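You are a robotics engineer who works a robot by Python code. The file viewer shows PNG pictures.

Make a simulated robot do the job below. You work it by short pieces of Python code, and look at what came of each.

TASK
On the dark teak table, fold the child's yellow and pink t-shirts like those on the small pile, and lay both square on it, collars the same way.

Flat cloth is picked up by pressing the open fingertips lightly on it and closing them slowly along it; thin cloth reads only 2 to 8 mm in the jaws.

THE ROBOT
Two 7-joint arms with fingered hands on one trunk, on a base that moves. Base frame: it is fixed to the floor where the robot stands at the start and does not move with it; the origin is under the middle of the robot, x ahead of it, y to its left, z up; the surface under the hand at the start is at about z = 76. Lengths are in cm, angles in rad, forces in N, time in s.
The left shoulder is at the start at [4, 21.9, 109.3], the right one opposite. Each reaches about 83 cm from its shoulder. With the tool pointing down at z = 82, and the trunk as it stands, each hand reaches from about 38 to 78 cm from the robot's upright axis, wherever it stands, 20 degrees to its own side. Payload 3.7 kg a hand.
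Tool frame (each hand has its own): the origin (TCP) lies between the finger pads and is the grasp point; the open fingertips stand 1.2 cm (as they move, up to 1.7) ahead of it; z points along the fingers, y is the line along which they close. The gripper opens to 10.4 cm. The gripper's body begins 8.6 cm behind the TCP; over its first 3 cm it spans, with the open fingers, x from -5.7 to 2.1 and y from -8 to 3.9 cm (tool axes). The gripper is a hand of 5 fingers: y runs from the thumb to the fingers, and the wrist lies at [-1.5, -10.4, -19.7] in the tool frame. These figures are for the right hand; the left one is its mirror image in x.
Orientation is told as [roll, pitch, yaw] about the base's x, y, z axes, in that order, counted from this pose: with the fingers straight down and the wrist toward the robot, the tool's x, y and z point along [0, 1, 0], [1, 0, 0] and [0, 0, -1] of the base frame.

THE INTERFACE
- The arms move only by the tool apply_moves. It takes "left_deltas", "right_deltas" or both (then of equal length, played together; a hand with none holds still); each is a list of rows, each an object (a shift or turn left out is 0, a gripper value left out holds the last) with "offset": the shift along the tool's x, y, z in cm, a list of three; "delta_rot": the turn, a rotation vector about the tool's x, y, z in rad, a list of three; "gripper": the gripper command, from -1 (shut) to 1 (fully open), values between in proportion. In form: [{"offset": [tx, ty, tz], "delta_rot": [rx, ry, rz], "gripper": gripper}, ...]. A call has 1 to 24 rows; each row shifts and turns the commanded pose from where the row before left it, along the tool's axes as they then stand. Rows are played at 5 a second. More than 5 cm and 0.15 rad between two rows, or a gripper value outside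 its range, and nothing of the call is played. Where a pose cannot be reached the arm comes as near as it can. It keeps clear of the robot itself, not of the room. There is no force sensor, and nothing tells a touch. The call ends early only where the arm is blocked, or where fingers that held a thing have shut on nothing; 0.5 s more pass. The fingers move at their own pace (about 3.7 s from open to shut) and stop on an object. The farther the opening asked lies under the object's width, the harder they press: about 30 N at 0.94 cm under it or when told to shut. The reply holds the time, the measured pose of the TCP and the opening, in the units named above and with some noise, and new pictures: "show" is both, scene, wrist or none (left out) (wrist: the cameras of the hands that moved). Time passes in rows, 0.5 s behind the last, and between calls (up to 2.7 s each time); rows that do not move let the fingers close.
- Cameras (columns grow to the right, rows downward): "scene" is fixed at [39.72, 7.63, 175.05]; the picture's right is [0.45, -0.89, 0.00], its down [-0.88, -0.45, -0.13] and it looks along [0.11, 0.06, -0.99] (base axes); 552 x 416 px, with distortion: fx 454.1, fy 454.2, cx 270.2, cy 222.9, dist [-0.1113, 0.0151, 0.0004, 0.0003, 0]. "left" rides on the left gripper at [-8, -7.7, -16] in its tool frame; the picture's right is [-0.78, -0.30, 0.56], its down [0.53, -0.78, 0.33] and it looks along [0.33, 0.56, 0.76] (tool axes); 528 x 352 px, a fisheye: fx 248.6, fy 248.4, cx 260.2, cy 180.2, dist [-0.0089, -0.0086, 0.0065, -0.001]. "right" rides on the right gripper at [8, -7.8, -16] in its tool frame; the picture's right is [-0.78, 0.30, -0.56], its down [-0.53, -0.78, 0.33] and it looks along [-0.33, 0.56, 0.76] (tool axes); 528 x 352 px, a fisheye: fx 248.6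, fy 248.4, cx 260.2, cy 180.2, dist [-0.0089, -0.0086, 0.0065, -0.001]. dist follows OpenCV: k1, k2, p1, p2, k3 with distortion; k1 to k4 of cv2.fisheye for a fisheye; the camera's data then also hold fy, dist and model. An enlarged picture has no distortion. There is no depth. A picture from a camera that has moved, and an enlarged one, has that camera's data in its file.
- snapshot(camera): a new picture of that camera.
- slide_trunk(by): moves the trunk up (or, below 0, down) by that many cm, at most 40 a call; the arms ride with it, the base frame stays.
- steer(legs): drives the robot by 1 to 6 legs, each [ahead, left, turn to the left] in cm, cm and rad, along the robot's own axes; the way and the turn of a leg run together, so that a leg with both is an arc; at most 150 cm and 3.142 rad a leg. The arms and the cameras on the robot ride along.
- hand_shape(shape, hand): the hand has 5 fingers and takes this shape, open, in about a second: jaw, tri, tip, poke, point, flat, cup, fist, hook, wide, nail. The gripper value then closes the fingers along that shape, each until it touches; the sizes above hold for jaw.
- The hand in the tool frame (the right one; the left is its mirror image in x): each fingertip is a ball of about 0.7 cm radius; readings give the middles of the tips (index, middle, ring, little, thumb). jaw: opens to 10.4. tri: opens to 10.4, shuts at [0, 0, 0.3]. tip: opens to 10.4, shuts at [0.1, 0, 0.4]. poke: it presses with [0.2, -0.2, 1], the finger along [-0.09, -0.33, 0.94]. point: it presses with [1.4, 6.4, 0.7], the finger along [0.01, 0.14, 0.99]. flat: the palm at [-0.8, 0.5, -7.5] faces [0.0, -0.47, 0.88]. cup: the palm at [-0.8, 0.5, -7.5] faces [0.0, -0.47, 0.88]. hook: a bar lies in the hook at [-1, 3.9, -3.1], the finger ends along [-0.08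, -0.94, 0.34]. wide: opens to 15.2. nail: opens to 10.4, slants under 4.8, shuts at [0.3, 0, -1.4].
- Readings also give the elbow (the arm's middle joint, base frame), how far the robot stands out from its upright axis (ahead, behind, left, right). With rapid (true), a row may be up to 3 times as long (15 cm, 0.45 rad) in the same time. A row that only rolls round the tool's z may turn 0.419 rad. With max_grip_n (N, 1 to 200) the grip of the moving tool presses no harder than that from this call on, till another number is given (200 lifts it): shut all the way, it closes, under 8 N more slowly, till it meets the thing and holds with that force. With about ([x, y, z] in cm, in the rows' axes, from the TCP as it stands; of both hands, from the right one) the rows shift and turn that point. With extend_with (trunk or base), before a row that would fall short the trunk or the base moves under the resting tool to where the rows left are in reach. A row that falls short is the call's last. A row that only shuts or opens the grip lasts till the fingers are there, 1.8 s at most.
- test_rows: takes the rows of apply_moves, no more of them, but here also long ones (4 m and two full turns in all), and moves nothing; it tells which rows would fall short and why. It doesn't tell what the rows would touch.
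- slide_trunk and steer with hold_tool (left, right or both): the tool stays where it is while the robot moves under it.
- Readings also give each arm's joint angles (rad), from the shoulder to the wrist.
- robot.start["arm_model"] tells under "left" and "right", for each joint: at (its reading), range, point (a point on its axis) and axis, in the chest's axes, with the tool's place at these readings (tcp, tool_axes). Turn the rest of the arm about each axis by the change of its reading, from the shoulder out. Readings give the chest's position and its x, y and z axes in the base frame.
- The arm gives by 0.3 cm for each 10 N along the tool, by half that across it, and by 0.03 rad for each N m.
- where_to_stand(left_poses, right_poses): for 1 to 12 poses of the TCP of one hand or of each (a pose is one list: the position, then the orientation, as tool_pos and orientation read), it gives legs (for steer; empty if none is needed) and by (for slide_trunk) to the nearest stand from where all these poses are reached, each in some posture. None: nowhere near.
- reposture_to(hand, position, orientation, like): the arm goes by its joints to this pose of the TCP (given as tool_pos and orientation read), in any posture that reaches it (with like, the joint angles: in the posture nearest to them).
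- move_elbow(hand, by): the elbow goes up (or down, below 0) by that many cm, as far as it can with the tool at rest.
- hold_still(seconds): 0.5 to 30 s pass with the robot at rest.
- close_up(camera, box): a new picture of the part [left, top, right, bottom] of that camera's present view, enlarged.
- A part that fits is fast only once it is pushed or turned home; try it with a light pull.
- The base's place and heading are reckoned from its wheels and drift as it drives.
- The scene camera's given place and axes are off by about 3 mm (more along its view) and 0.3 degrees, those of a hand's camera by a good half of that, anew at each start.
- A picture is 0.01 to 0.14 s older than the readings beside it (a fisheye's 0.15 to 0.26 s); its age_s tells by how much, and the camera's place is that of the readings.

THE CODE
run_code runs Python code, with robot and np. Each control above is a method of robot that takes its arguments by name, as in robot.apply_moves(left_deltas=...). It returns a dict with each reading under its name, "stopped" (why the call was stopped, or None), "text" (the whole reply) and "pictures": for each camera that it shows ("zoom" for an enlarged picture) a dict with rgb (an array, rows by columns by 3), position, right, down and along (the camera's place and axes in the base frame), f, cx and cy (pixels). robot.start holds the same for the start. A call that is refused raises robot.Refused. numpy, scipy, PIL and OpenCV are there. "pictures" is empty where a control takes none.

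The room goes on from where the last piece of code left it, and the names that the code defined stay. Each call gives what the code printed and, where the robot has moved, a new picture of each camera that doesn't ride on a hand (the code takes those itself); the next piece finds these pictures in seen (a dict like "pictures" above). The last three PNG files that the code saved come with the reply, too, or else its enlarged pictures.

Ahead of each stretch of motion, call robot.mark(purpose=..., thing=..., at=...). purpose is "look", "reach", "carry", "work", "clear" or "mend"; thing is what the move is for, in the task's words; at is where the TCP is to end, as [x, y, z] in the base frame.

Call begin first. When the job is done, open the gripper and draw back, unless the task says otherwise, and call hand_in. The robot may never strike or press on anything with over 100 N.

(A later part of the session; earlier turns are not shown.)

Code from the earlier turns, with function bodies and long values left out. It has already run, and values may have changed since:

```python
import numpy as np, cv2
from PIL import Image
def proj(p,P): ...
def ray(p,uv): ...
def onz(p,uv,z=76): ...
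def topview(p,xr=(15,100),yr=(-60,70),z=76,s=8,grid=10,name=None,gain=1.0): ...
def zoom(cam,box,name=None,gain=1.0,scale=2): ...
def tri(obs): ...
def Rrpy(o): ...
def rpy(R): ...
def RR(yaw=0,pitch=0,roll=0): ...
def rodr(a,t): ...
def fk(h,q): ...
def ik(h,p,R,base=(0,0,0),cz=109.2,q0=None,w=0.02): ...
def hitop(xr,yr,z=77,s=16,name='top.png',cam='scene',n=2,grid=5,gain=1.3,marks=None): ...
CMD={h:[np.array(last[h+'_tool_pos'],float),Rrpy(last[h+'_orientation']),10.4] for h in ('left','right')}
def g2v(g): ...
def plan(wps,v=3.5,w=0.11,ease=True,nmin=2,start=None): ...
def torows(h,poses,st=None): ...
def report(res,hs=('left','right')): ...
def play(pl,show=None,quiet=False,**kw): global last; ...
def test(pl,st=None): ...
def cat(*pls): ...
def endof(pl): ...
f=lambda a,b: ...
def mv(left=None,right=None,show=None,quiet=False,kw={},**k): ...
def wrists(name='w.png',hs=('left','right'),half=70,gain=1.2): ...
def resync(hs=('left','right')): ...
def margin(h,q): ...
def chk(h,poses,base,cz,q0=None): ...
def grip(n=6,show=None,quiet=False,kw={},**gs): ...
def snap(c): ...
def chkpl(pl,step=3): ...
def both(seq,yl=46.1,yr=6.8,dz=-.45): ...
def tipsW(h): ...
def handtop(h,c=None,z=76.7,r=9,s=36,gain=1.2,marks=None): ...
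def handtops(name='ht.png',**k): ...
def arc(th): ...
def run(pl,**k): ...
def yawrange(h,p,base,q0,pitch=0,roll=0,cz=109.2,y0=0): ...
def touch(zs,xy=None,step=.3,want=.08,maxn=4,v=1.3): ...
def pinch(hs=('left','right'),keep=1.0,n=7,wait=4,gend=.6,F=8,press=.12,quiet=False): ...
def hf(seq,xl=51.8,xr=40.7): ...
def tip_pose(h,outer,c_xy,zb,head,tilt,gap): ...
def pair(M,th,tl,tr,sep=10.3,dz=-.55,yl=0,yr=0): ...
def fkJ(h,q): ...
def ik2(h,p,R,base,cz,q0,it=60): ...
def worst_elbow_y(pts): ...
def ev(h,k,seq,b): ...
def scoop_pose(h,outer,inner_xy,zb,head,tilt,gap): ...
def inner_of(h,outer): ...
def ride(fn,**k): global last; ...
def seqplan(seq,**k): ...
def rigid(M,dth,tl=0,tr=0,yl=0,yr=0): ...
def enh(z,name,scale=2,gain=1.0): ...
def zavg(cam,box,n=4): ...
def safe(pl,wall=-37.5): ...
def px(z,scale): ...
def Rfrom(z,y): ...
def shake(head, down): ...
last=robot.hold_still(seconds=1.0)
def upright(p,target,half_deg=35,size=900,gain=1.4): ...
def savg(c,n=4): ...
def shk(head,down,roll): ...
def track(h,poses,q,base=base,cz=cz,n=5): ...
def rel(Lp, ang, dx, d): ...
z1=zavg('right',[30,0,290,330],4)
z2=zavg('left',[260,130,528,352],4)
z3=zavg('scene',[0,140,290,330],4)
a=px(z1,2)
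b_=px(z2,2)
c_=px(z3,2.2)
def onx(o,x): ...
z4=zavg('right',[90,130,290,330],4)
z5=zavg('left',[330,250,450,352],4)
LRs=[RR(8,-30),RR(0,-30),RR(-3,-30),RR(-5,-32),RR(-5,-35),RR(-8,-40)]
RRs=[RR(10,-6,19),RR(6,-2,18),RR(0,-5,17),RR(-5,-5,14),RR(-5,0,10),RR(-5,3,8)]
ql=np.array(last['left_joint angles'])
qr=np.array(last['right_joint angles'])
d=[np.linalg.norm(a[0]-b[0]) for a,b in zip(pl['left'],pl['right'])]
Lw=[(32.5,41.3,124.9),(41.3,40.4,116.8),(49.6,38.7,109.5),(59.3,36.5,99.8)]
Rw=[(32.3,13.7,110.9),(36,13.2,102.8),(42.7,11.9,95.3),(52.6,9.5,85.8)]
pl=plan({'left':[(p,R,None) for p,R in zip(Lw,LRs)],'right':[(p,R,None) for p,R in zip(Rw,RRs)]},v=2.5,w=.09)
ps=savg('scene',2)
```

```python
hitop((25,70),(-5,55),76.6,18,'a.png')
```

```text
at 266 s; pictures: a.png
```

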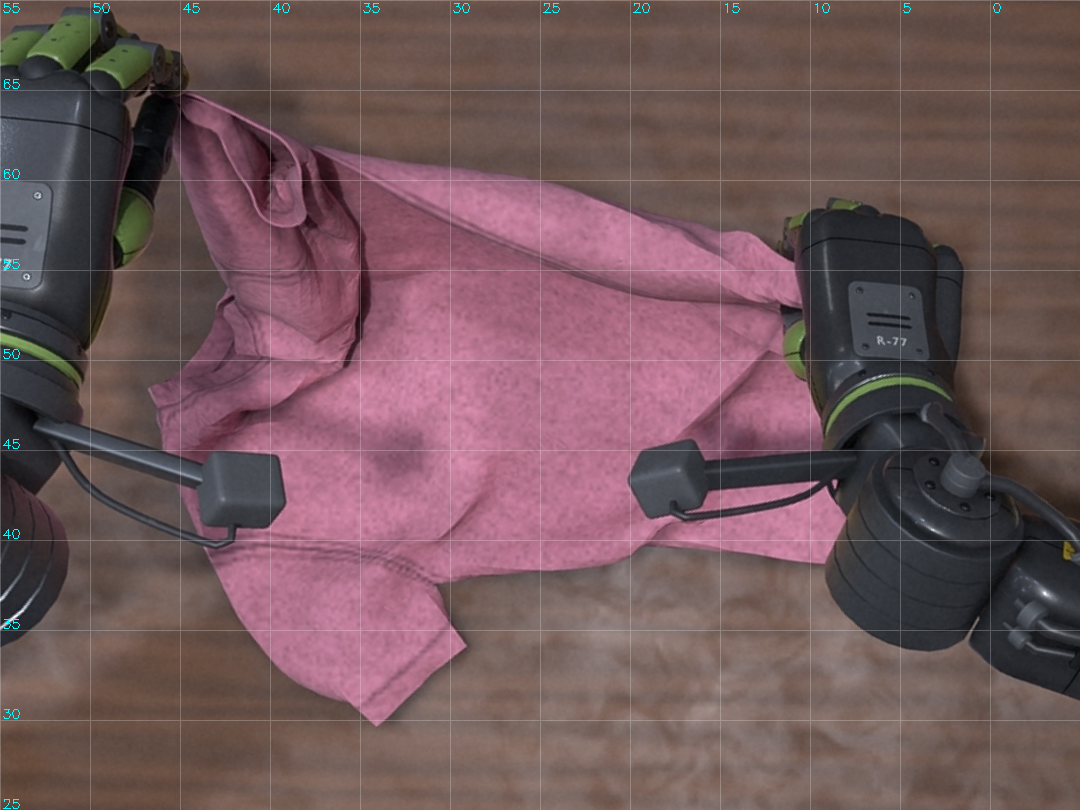

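```python
Lw=[(66.8,36.1,92.3),(74.3,35.6,84.3)]
Rw=[(57.9,8.7,79.6),(58.7,8.5,78.2)]
pl=plan({'left':[(p,R,None) for p,R in zip(Lw,LRs[4:])],'right':[(p,R,None) for p,R in zip(Rw,RRs[4:])]},v=2.3,w=.09)
d=[np.linalg.norm(a[0]-b[0]) for a,b in zip(pl['left'],pl['right'])]; print(np.round(d,1))
robot.mark(purpose='work',thing='pink t-shirt: lay it out flat, face down',at=[74.3,35.6,84.3])
run(pl)
print(last['left_fingertips'],last['right_fingertips'])
wrists('w.png',half=80,gain=1.3)
hitop((25,80),(-5,55),76.6,18,'a.png')
```

```text
[31.2 31.4 31.6 31.6 31.5 31.4 31.4 31.4 31.6 31.7 31.9]
  left margin 0.55 j4 row 0 emax 0.00 elbow zmin 101 ymin 39 end [ 30.65  55.38 101.46]
  right margin 0.60 j4 row 0 emax 0.00 elbow zmin 99 ymin -22 end [ 29.98 -17.26  99.17]
  11 rows: ['every row is in reach']
left pos [74.22 35.73 84.19] err [-0.08  0.13 -0.11] rpy [  0.2 -39.8  -8.2] aerr 0.004 gap 0.67 q [ 1.31  0.56 -1.67  1.21 -0.18 -0.53  1.76]
right pos [58.68  8.55 78.24] err [-0.02  0.05  0.04] rpy [ 7.8  3.1 -5. ] aerr 0.003 gap 0.86 q [ 1.2   0.55 -1.37  1.53  0.77 -1.17  1.19]
t 268.9 stopped None chest [0.18, 19.18, 109.08] base [-0.52, 19.28, 0.002]
[[-0.63, 0.86, 0.26], [1.09, 0.77, 0.25], [2.67, 0.49, -0.06], [4.34, 0.79, -1.22], [-0.07, -0.55, 0.11]] [[0.57, 1.01, 0.39], [-1.02, 1.01, 0.32], [-2.73, 0.75, 0.02], [-4.24, 0.85, -1.16], [0.08, -0.59, 0.12]]
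at 269 s; pictures: scene, w.png, a.png
```

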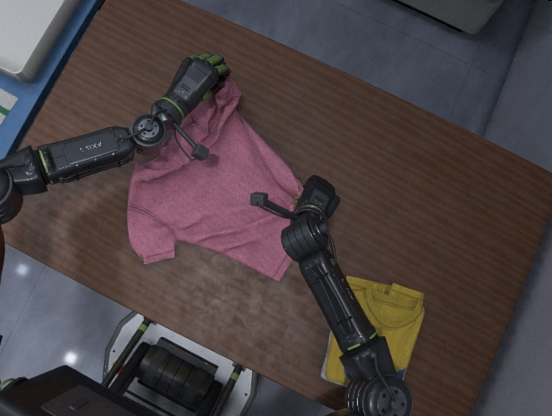

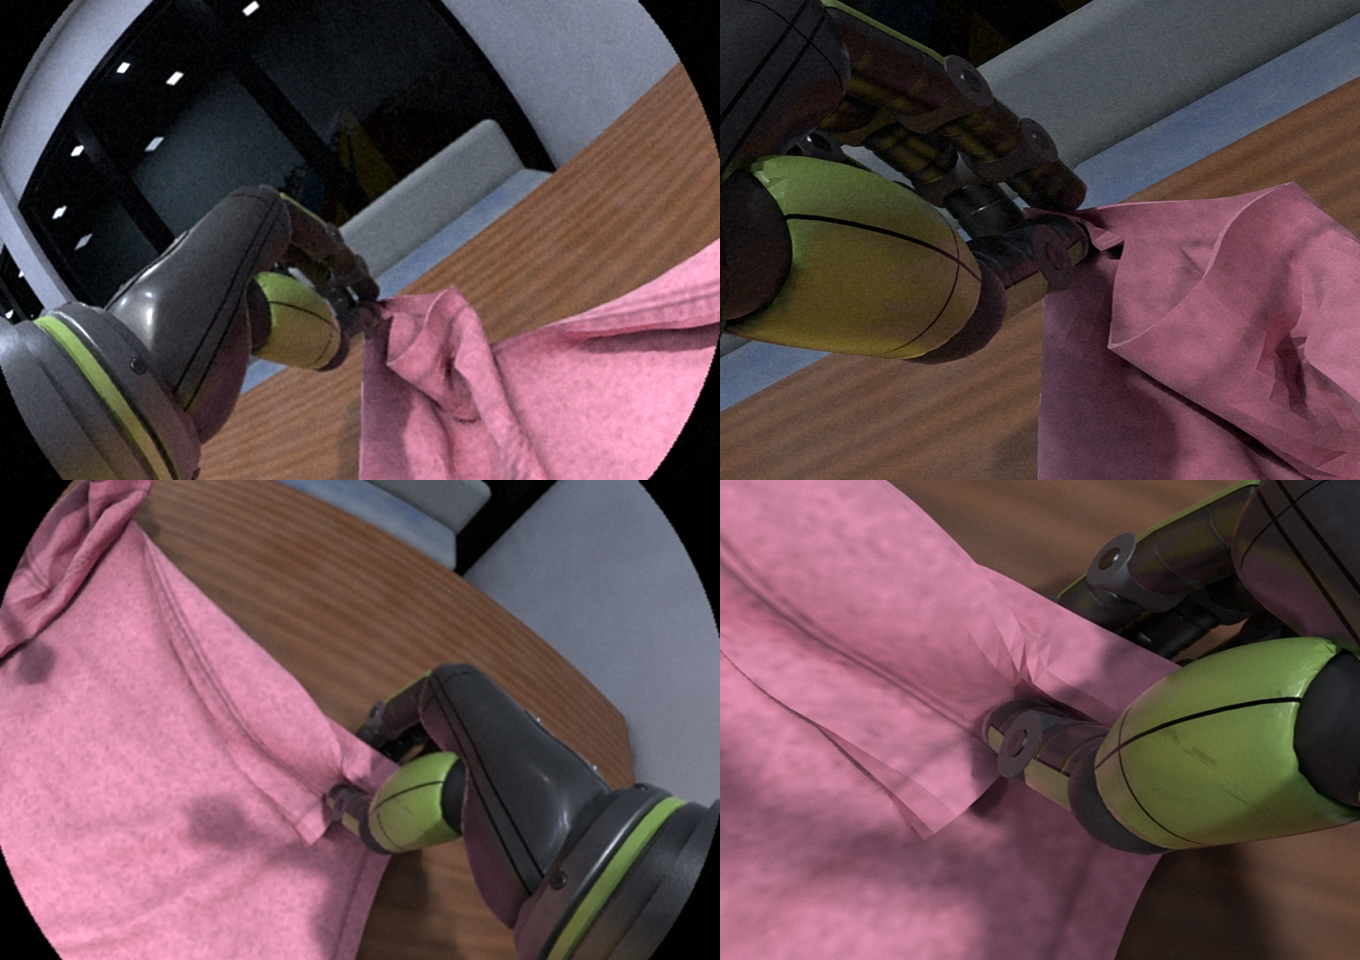

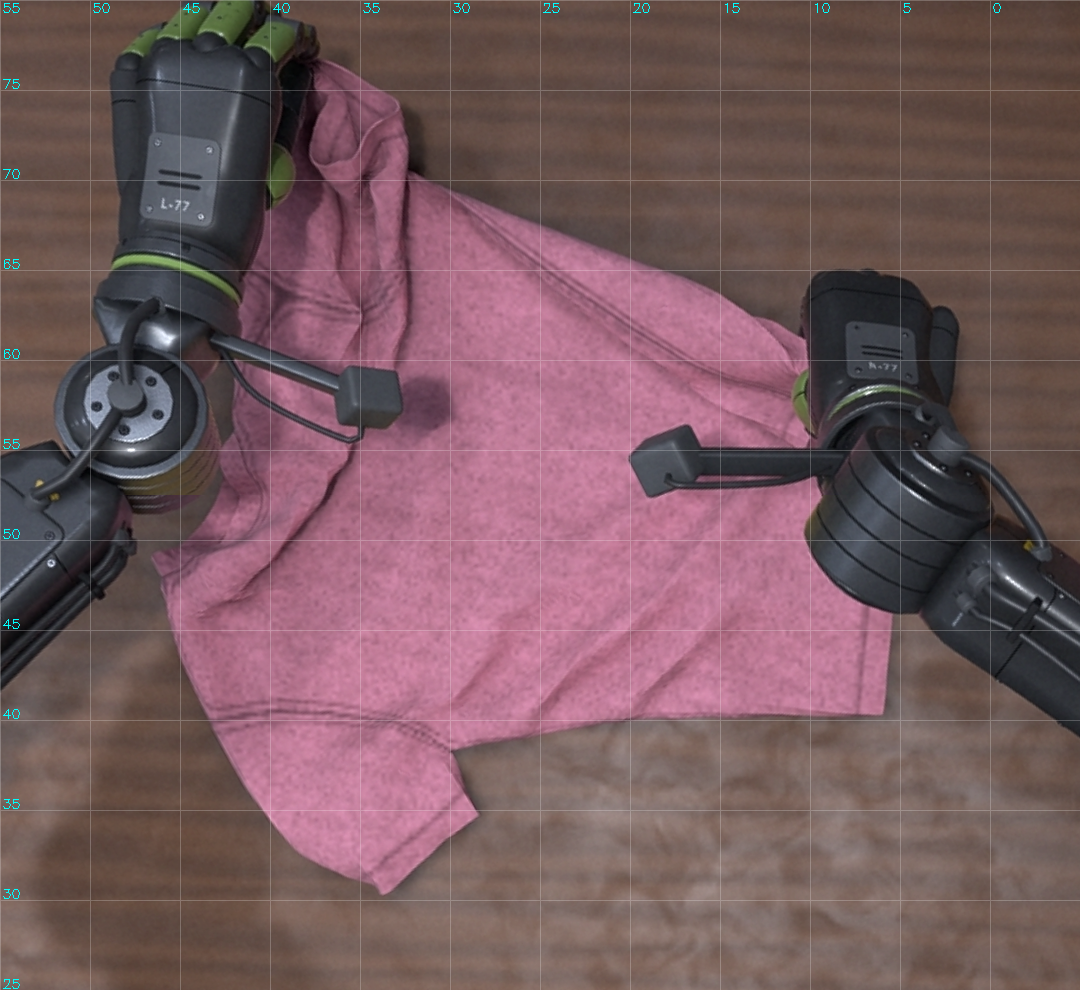

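```python
z2=zavg('left',[230,170,430,352],5); enh(z2,'a.png',2,1.1)
z3=zavg('scene',[140,65,270,185],5); enh(z3,'b.png',2,1.1)
z1=zavg('right',[0,0,140,150],5); enh(z1,'c.png',2,1.1)
```

```text
at 269 s; pictures: a.png, b.png, c.png
```

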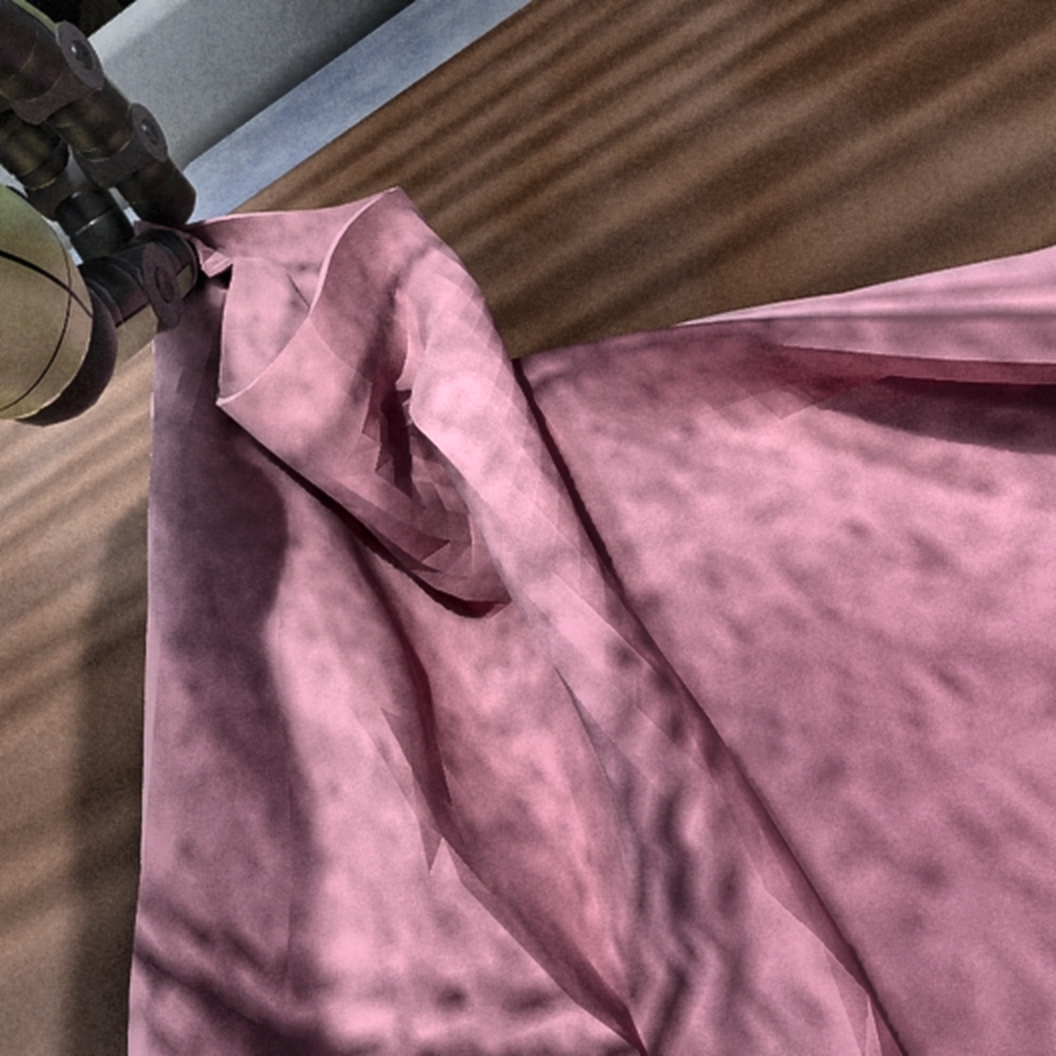

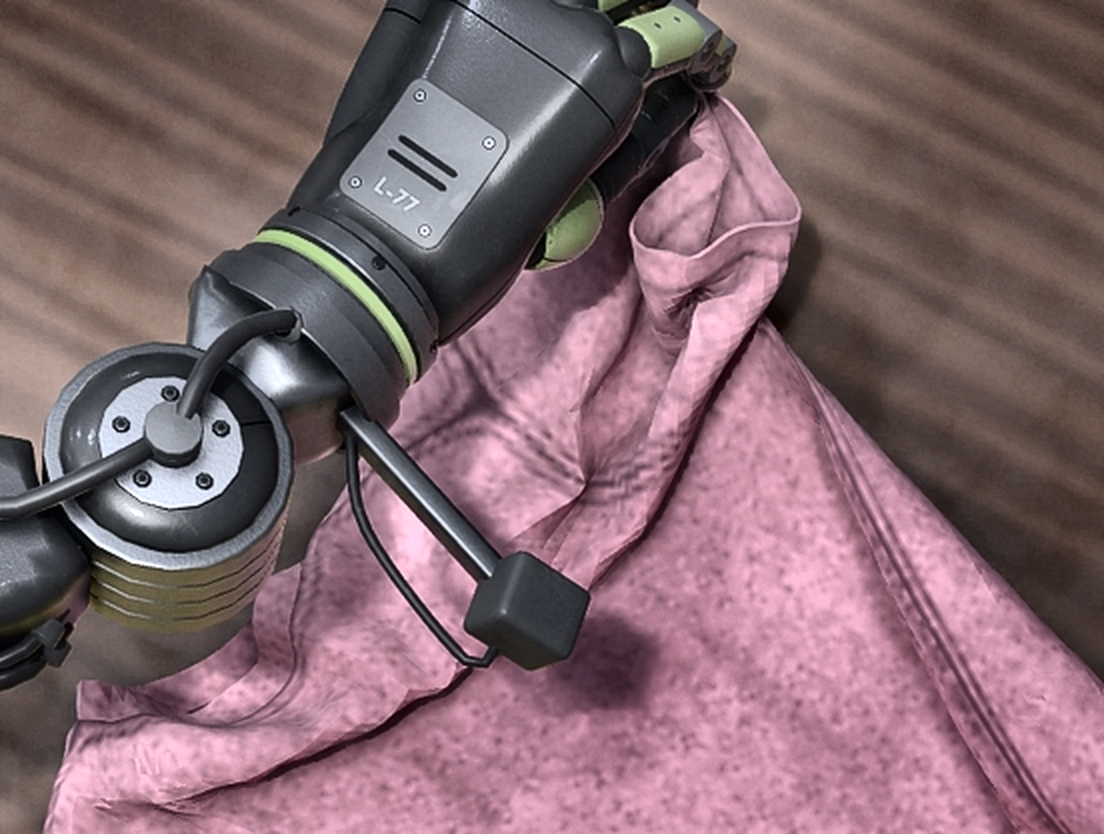

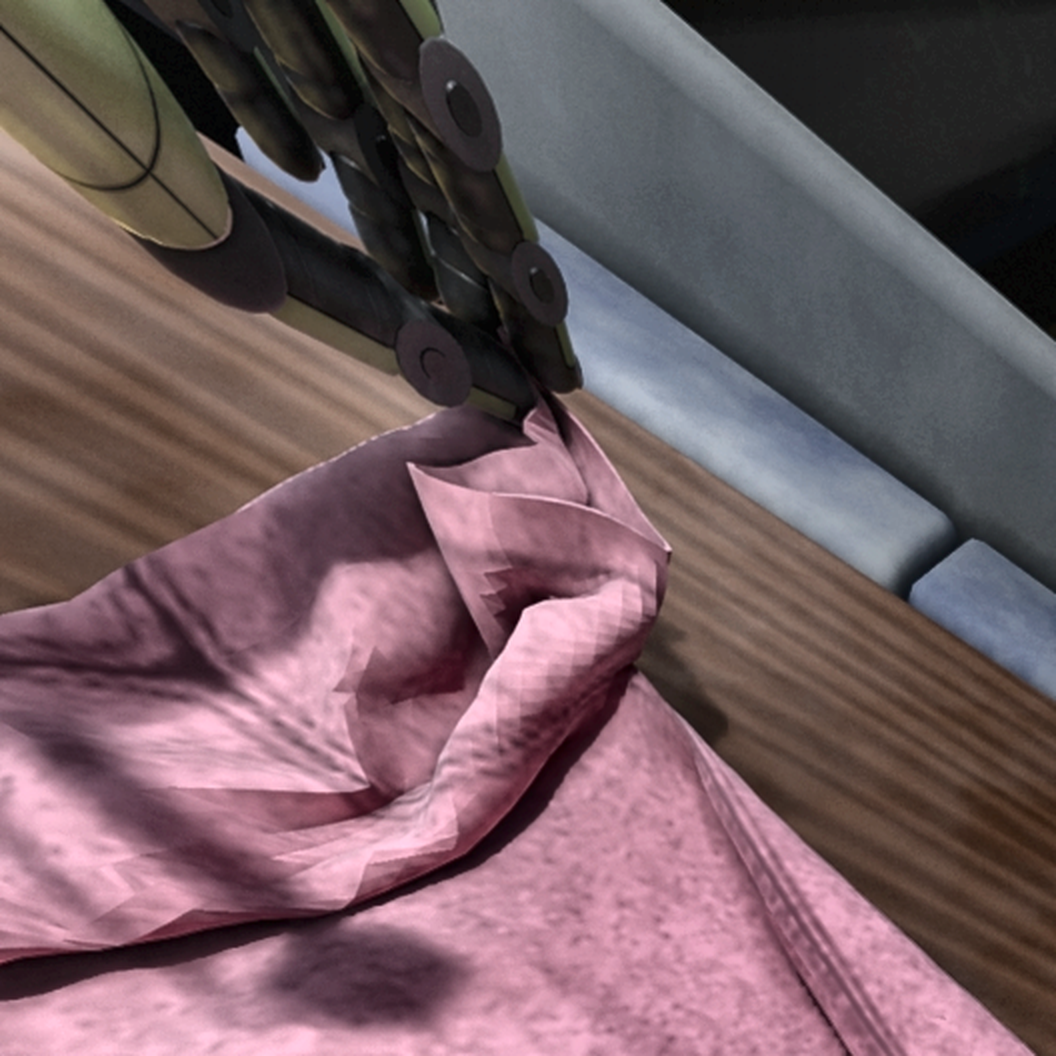

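```python
robot.mark(purpose='work',thing='pink t-shirt: lay the far sleeve down',at=[76.4,34.4,80])
Rl=RR(-8,-32)
pl=plan({'left':[((76.4,34.5,80.0),Rl,0)]},v=1.8)
p=np.array([76.4,34.5,80.0])
for gg in (1.0,2.0,2.8,3.2):
    pl['left'].append((p+Rl[:,1]*(gg/2-.3)*.8,Rl,gg))
run(pl)
robot.mark(purpose='reach',thing='pink t-shirt far shoulder',at=[63,43,78])
pl=plan({'left':[((77,36.5,85),RR(0,-22),3.5),((70,45,88),RR(45,0),3.6),((64.5,49,86),RR(78,16),3.6)]},v=3,w=.125)
run(pl)
hitop((40,82),(20,56),76.8,26,'a.png')
hitop((50,80),(28,54),76.9,36,'b.png',cam='left',n=1,grid=2)
```

```text
left margin 0.73 j2 row 7 emax 0.00 elbow zmin 102 ymin 39 end [ 33.24  49.48 102.27]
  8 rows: ['every row is in reach']
left pos [77.26 34.45 80.45] err [-0.01  0.07 -0.1 ] rpy [  0.1 -31.9  -8.2] aerr 0.003 gap 3.21 q [ 1.35  0.37 -1.79  0.88  0.11 -0.36  1.62]
t 271.5 stopped None chest [0.22, 19.16, 109.08] base [-0.52, 19.28, 0.002]
  left margin 0.50 j6 row 15 emax 0.00 elbow zmin 104 ymin 38 end [ 33.52  51.07 110.35]
  16 rows: ['every row is in reach']
left pos [64.45 49.08 86.  ] err [-0.05  0.08  0.  ] rpy [ 0.  16.  77.7] aerr 0.005 gap 3.59 q [ 1.7   0.41 -1.98  0.78  1.54 -1.45  1.73]
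t 275.7 stopped None chest [0.19, 19.18, 109.19] base [-0.52, 19.28, 0.002]
at 276 s; pictures: scene, a.png, b.png
```

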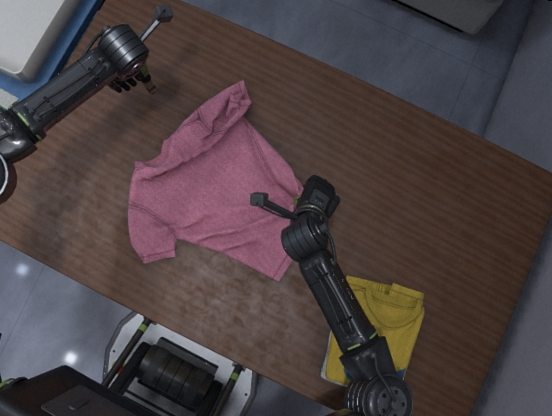

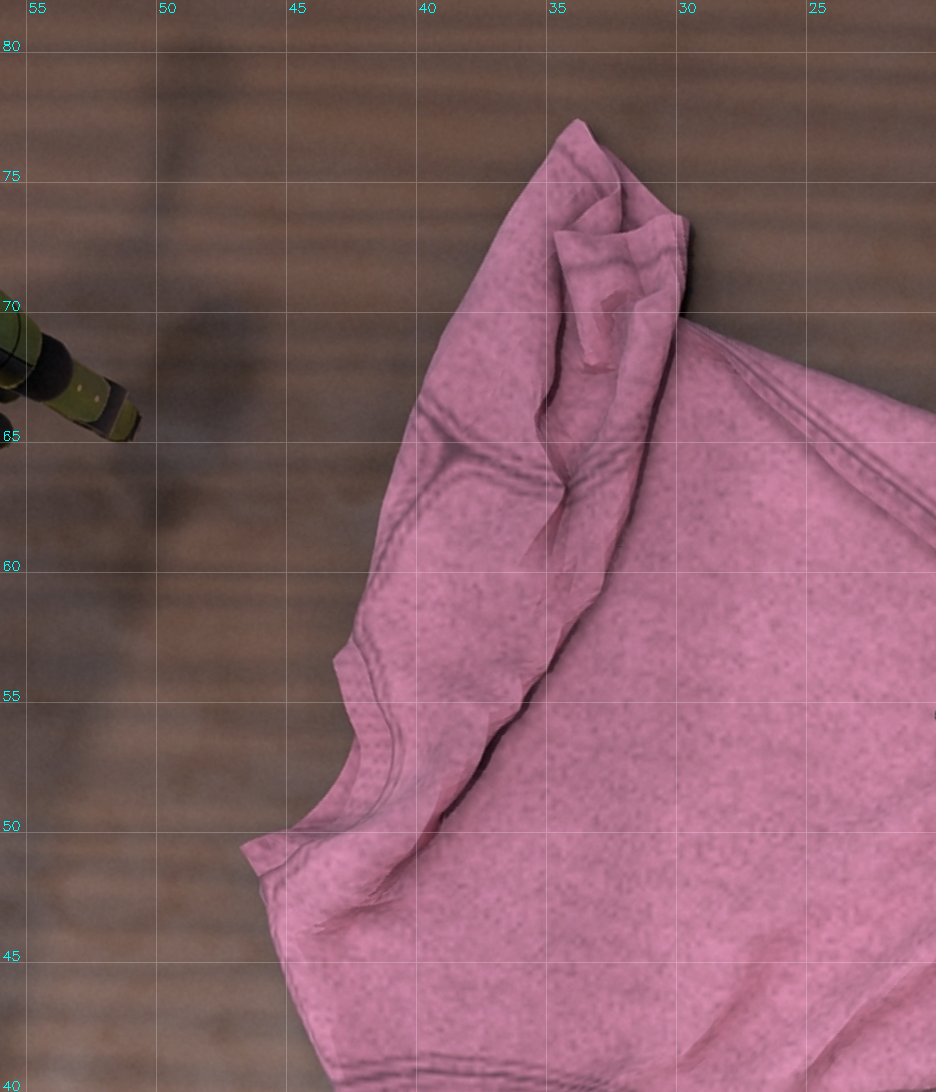

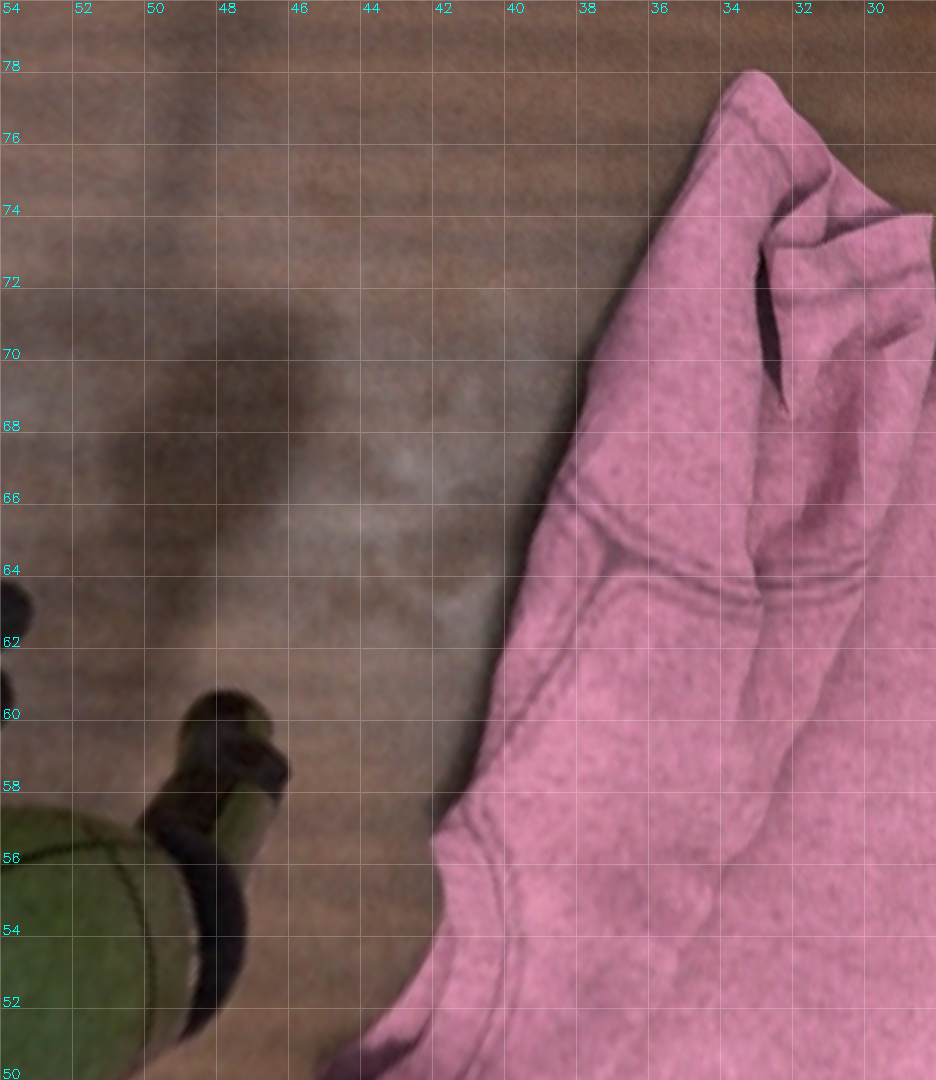

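```python
A=tip_pose('left','thumb',(64.3,37.1),76.62,58,14,3.6)
B=tip_pose('left','thumb',(68.0,42.6),76.55,58,14,3.6)
robot.mark(purpose='reach',thing='pink t-shirt far shoulder',at=list(map(float,A[0])))
pl=plan({'left':[(A[0]+[0,.8,4],A[1],3.6),(A[0]+[0,0,.9],A[1],3.6)]},v=2.6,w=.12)
pl['left']+=[(A[0]+[0,0,.4],A[1],3.6),A]
print(safe({'left':pl['left']+[B]}))
run(pl)
print(tipsW('left'))
Image.fromarray(handtop('left',c=np.array([65,38]),z=76.9,r=10)).save('a.png'); wrists('w.png',('left',))
```

```text
  left margin 0.33 j3 row 9 emax 0.00 elbow zmin 106 ymin 27 end [ 34.97  42.79 106.11]
  11 rows: ['every row is in reach']
True
  left margin 0.33 j3 row 9 emax 0.00 elbow zmin 108 ymin 27 end [ 35.13  42.45 108.16]
  10 rows: ['every row is in reach']
left pos [65.55 39.2  78.24] err [-0.01  0.08  0.07] rpy [  0.  -14.2  58.2] aerr 0.005 gap 3.46 q [ 1.52  0.17 -2.05  0.97  0.94 -1.46  2.03]
t 278.8 stopped None chest [0.14, 19.09, 109.13] base [-0.52, 19.28, 0.002]
[[67.39 40.99 78.46]
 [65.89 41.92 78.46]
 [64.55 42.83 78.8 ]
 [63.13 43.47 80.05]
 [64.29 37.13 77.29]]
at 279 s; pictures: scene, _t.png, a.png, w.png
```

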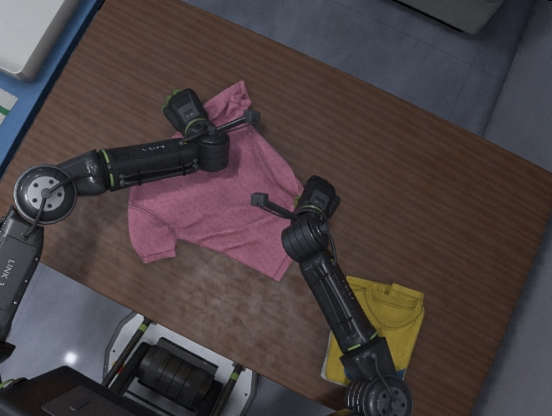

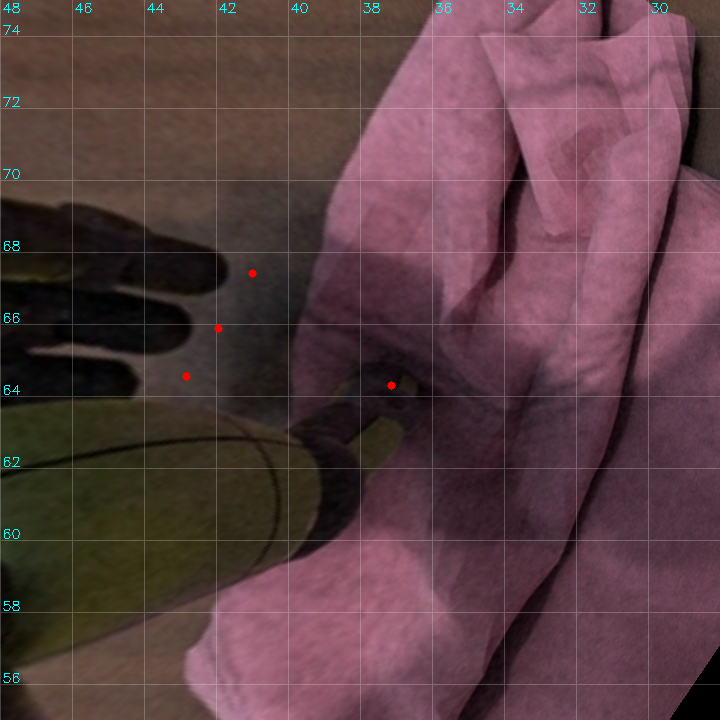

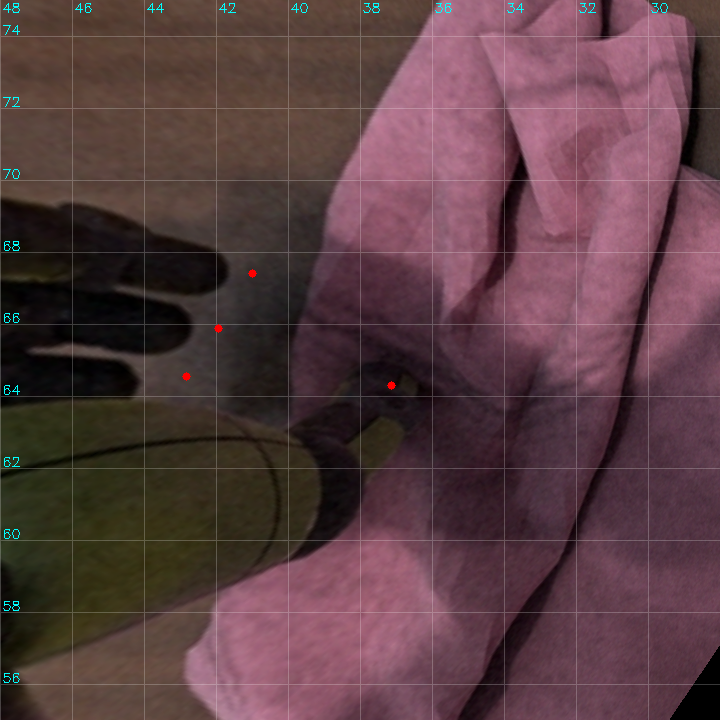

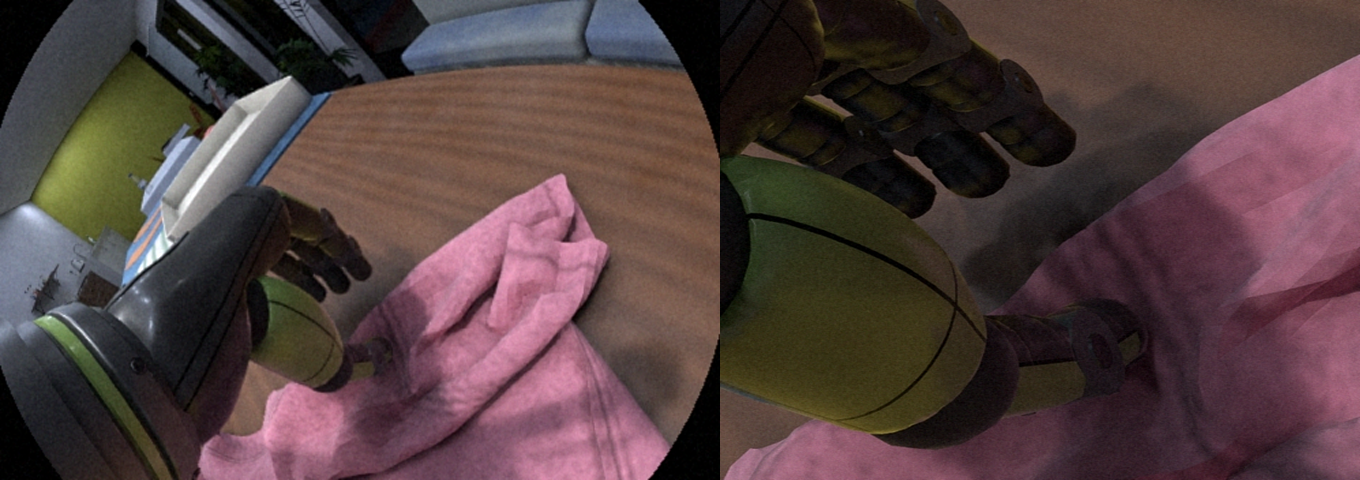

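```python
B=tip_pose('left','thumb',(67.7,42.2),76.6,55,14,3.6)
robot.mark(purpose='work',thing='pink t-shirt: smooth the far shoulder',at=list(map(float,B[0])))
run(plan({'left':[B]},v=1.0))
print(tipsW('left'))
hitop((25,80),(-5,55),76.6,18,'a.png'); wrists('w.png',('left',))
hitop((52,80),(26,50),76.9,36,'b.png',cam='left',n=1,grid=2);
```

```text
left margin 0.52 j3 row 4 emax 0.00 elbow zmin 105 ymin 28 end [ 34.73  44.79 105.45]
  8 rows: ['every row is in reach']
left pos [69.   44.06 78.18] err [-0.07 -0.09  0.03] rpy [  0.2 -13.6  55. ] aerr 0.007 gap 3.65 q [ 1.49  0.21 -2.03  0.82  0.92 -1.29  1.86]
t 280.7 stopped None chest [0.13, 19.11, 109.12] base [-0.52, 19.28, 0.002]
[[70.94 45.75 78.37]
 [69.49 46.76 78.38]
 [68.21 47.74 78.72]
 [66.83 48.47 79.98]
 [67.62 42.06 77.25]]
at 281 s; pictures: scene, a.png, w.png, b.png
```

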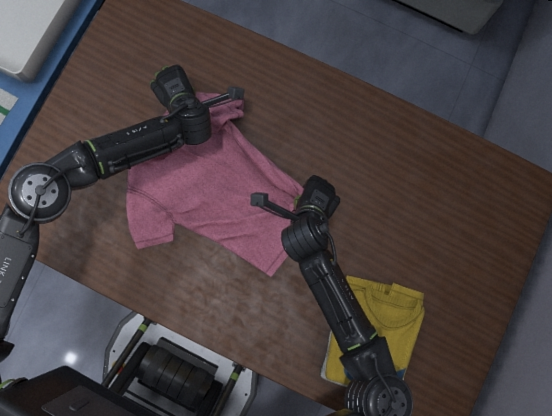

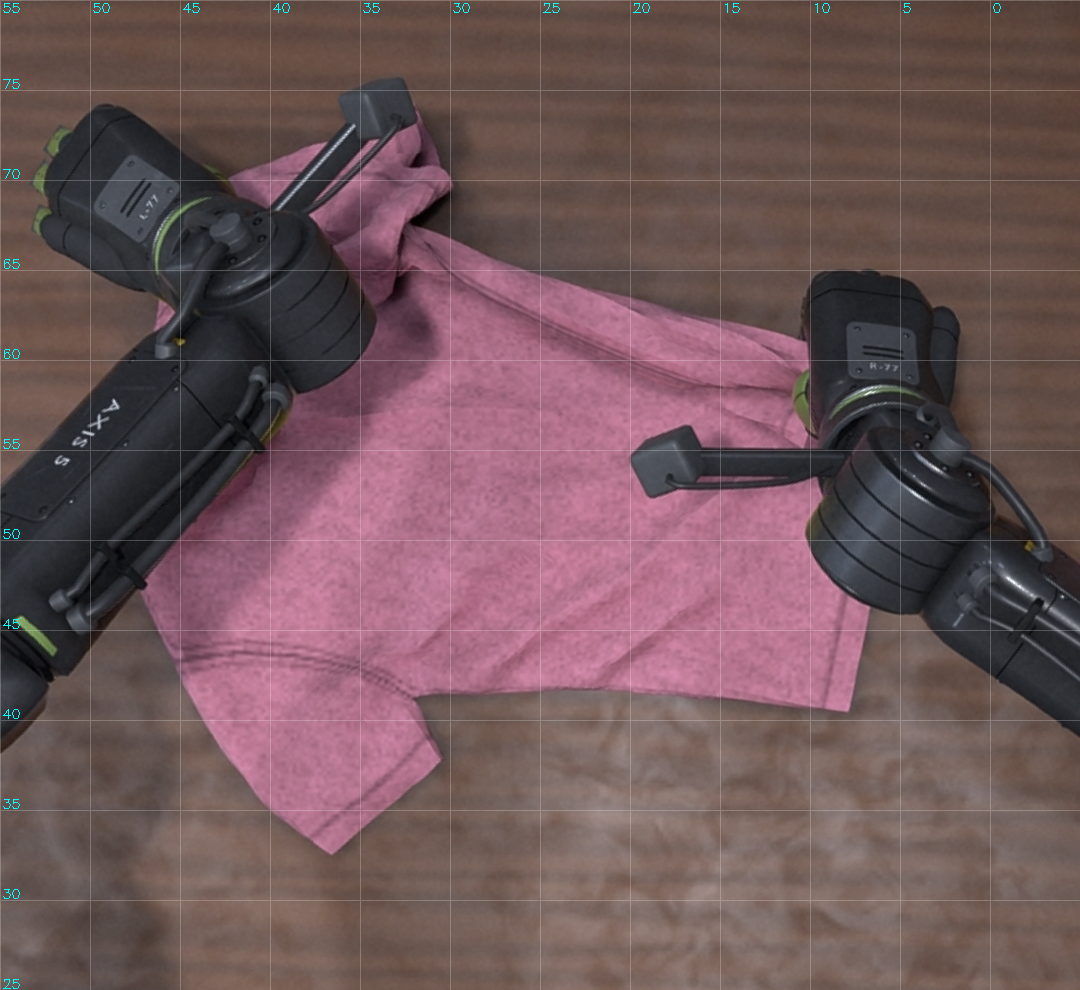

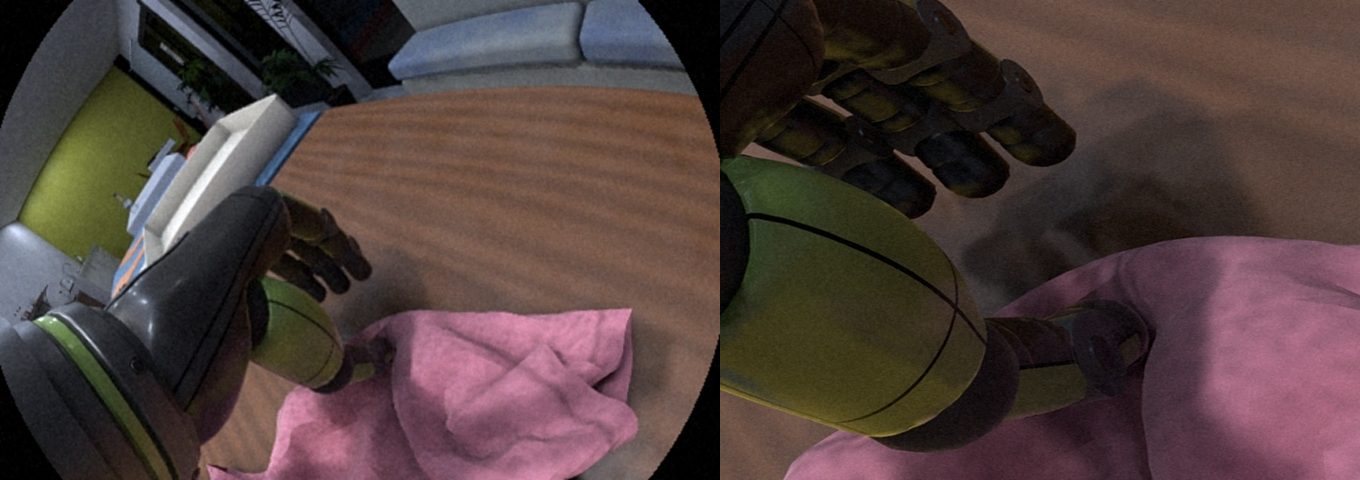

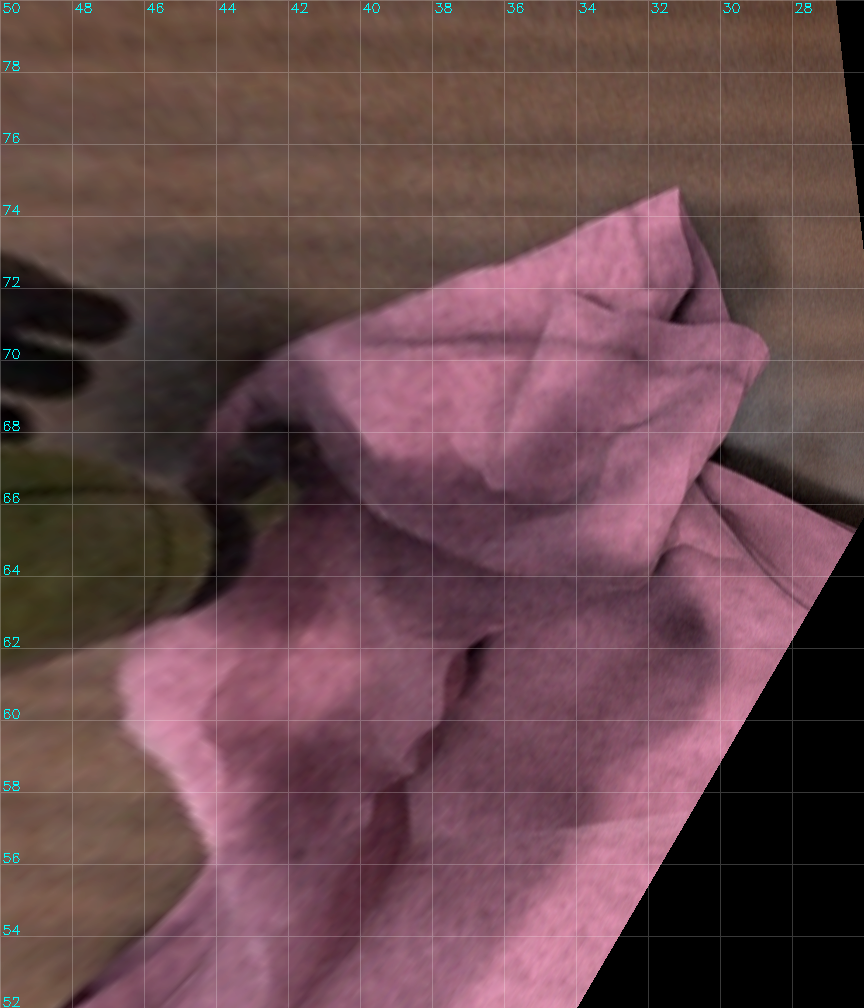

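```python
p,R,g_=CMD['left']
robot.mark(purpose='clear',thing='pink t-shirt far shoulder',at=[67,51,87])
run(plan({'left':[(p+[0,.3,2.5],R,3.6),((67,51.5,87),RR(58,-2),3.6)]},v=2.6))
hitop((40,82),(20,56),76.8,26,'a.png')
hitop((50,80),(26,52),76.9,36,'b.png',cam='left',n=1,grid=2);
z3=zavg('scene',[130,65,270,205],5); enh(z3,'c.png',2,1.1)
```

```text
left margin 0.54 j3 row 0 emax 0.00 elbow zmin 106 ymin 33 end [ 32.74  53.05 111.2 ]
  6 rows: ['every row is in reach']
left pos [66.94 51.6  86.88] err [-0.06  0.1  -0.12] rpy [-0.1 -1.7 57.9] aerr 0.005 gap 3.53 q [ 1.68  0.48 -1.91  0.98  1.12 -1.36  1.62]
t 283.0 stopped None chest [0.18, 19.2, 109.12] base [-0.52, 19.28, 0.002]
at 283 s; pictures: scene, a.png, b.png, c.png
```

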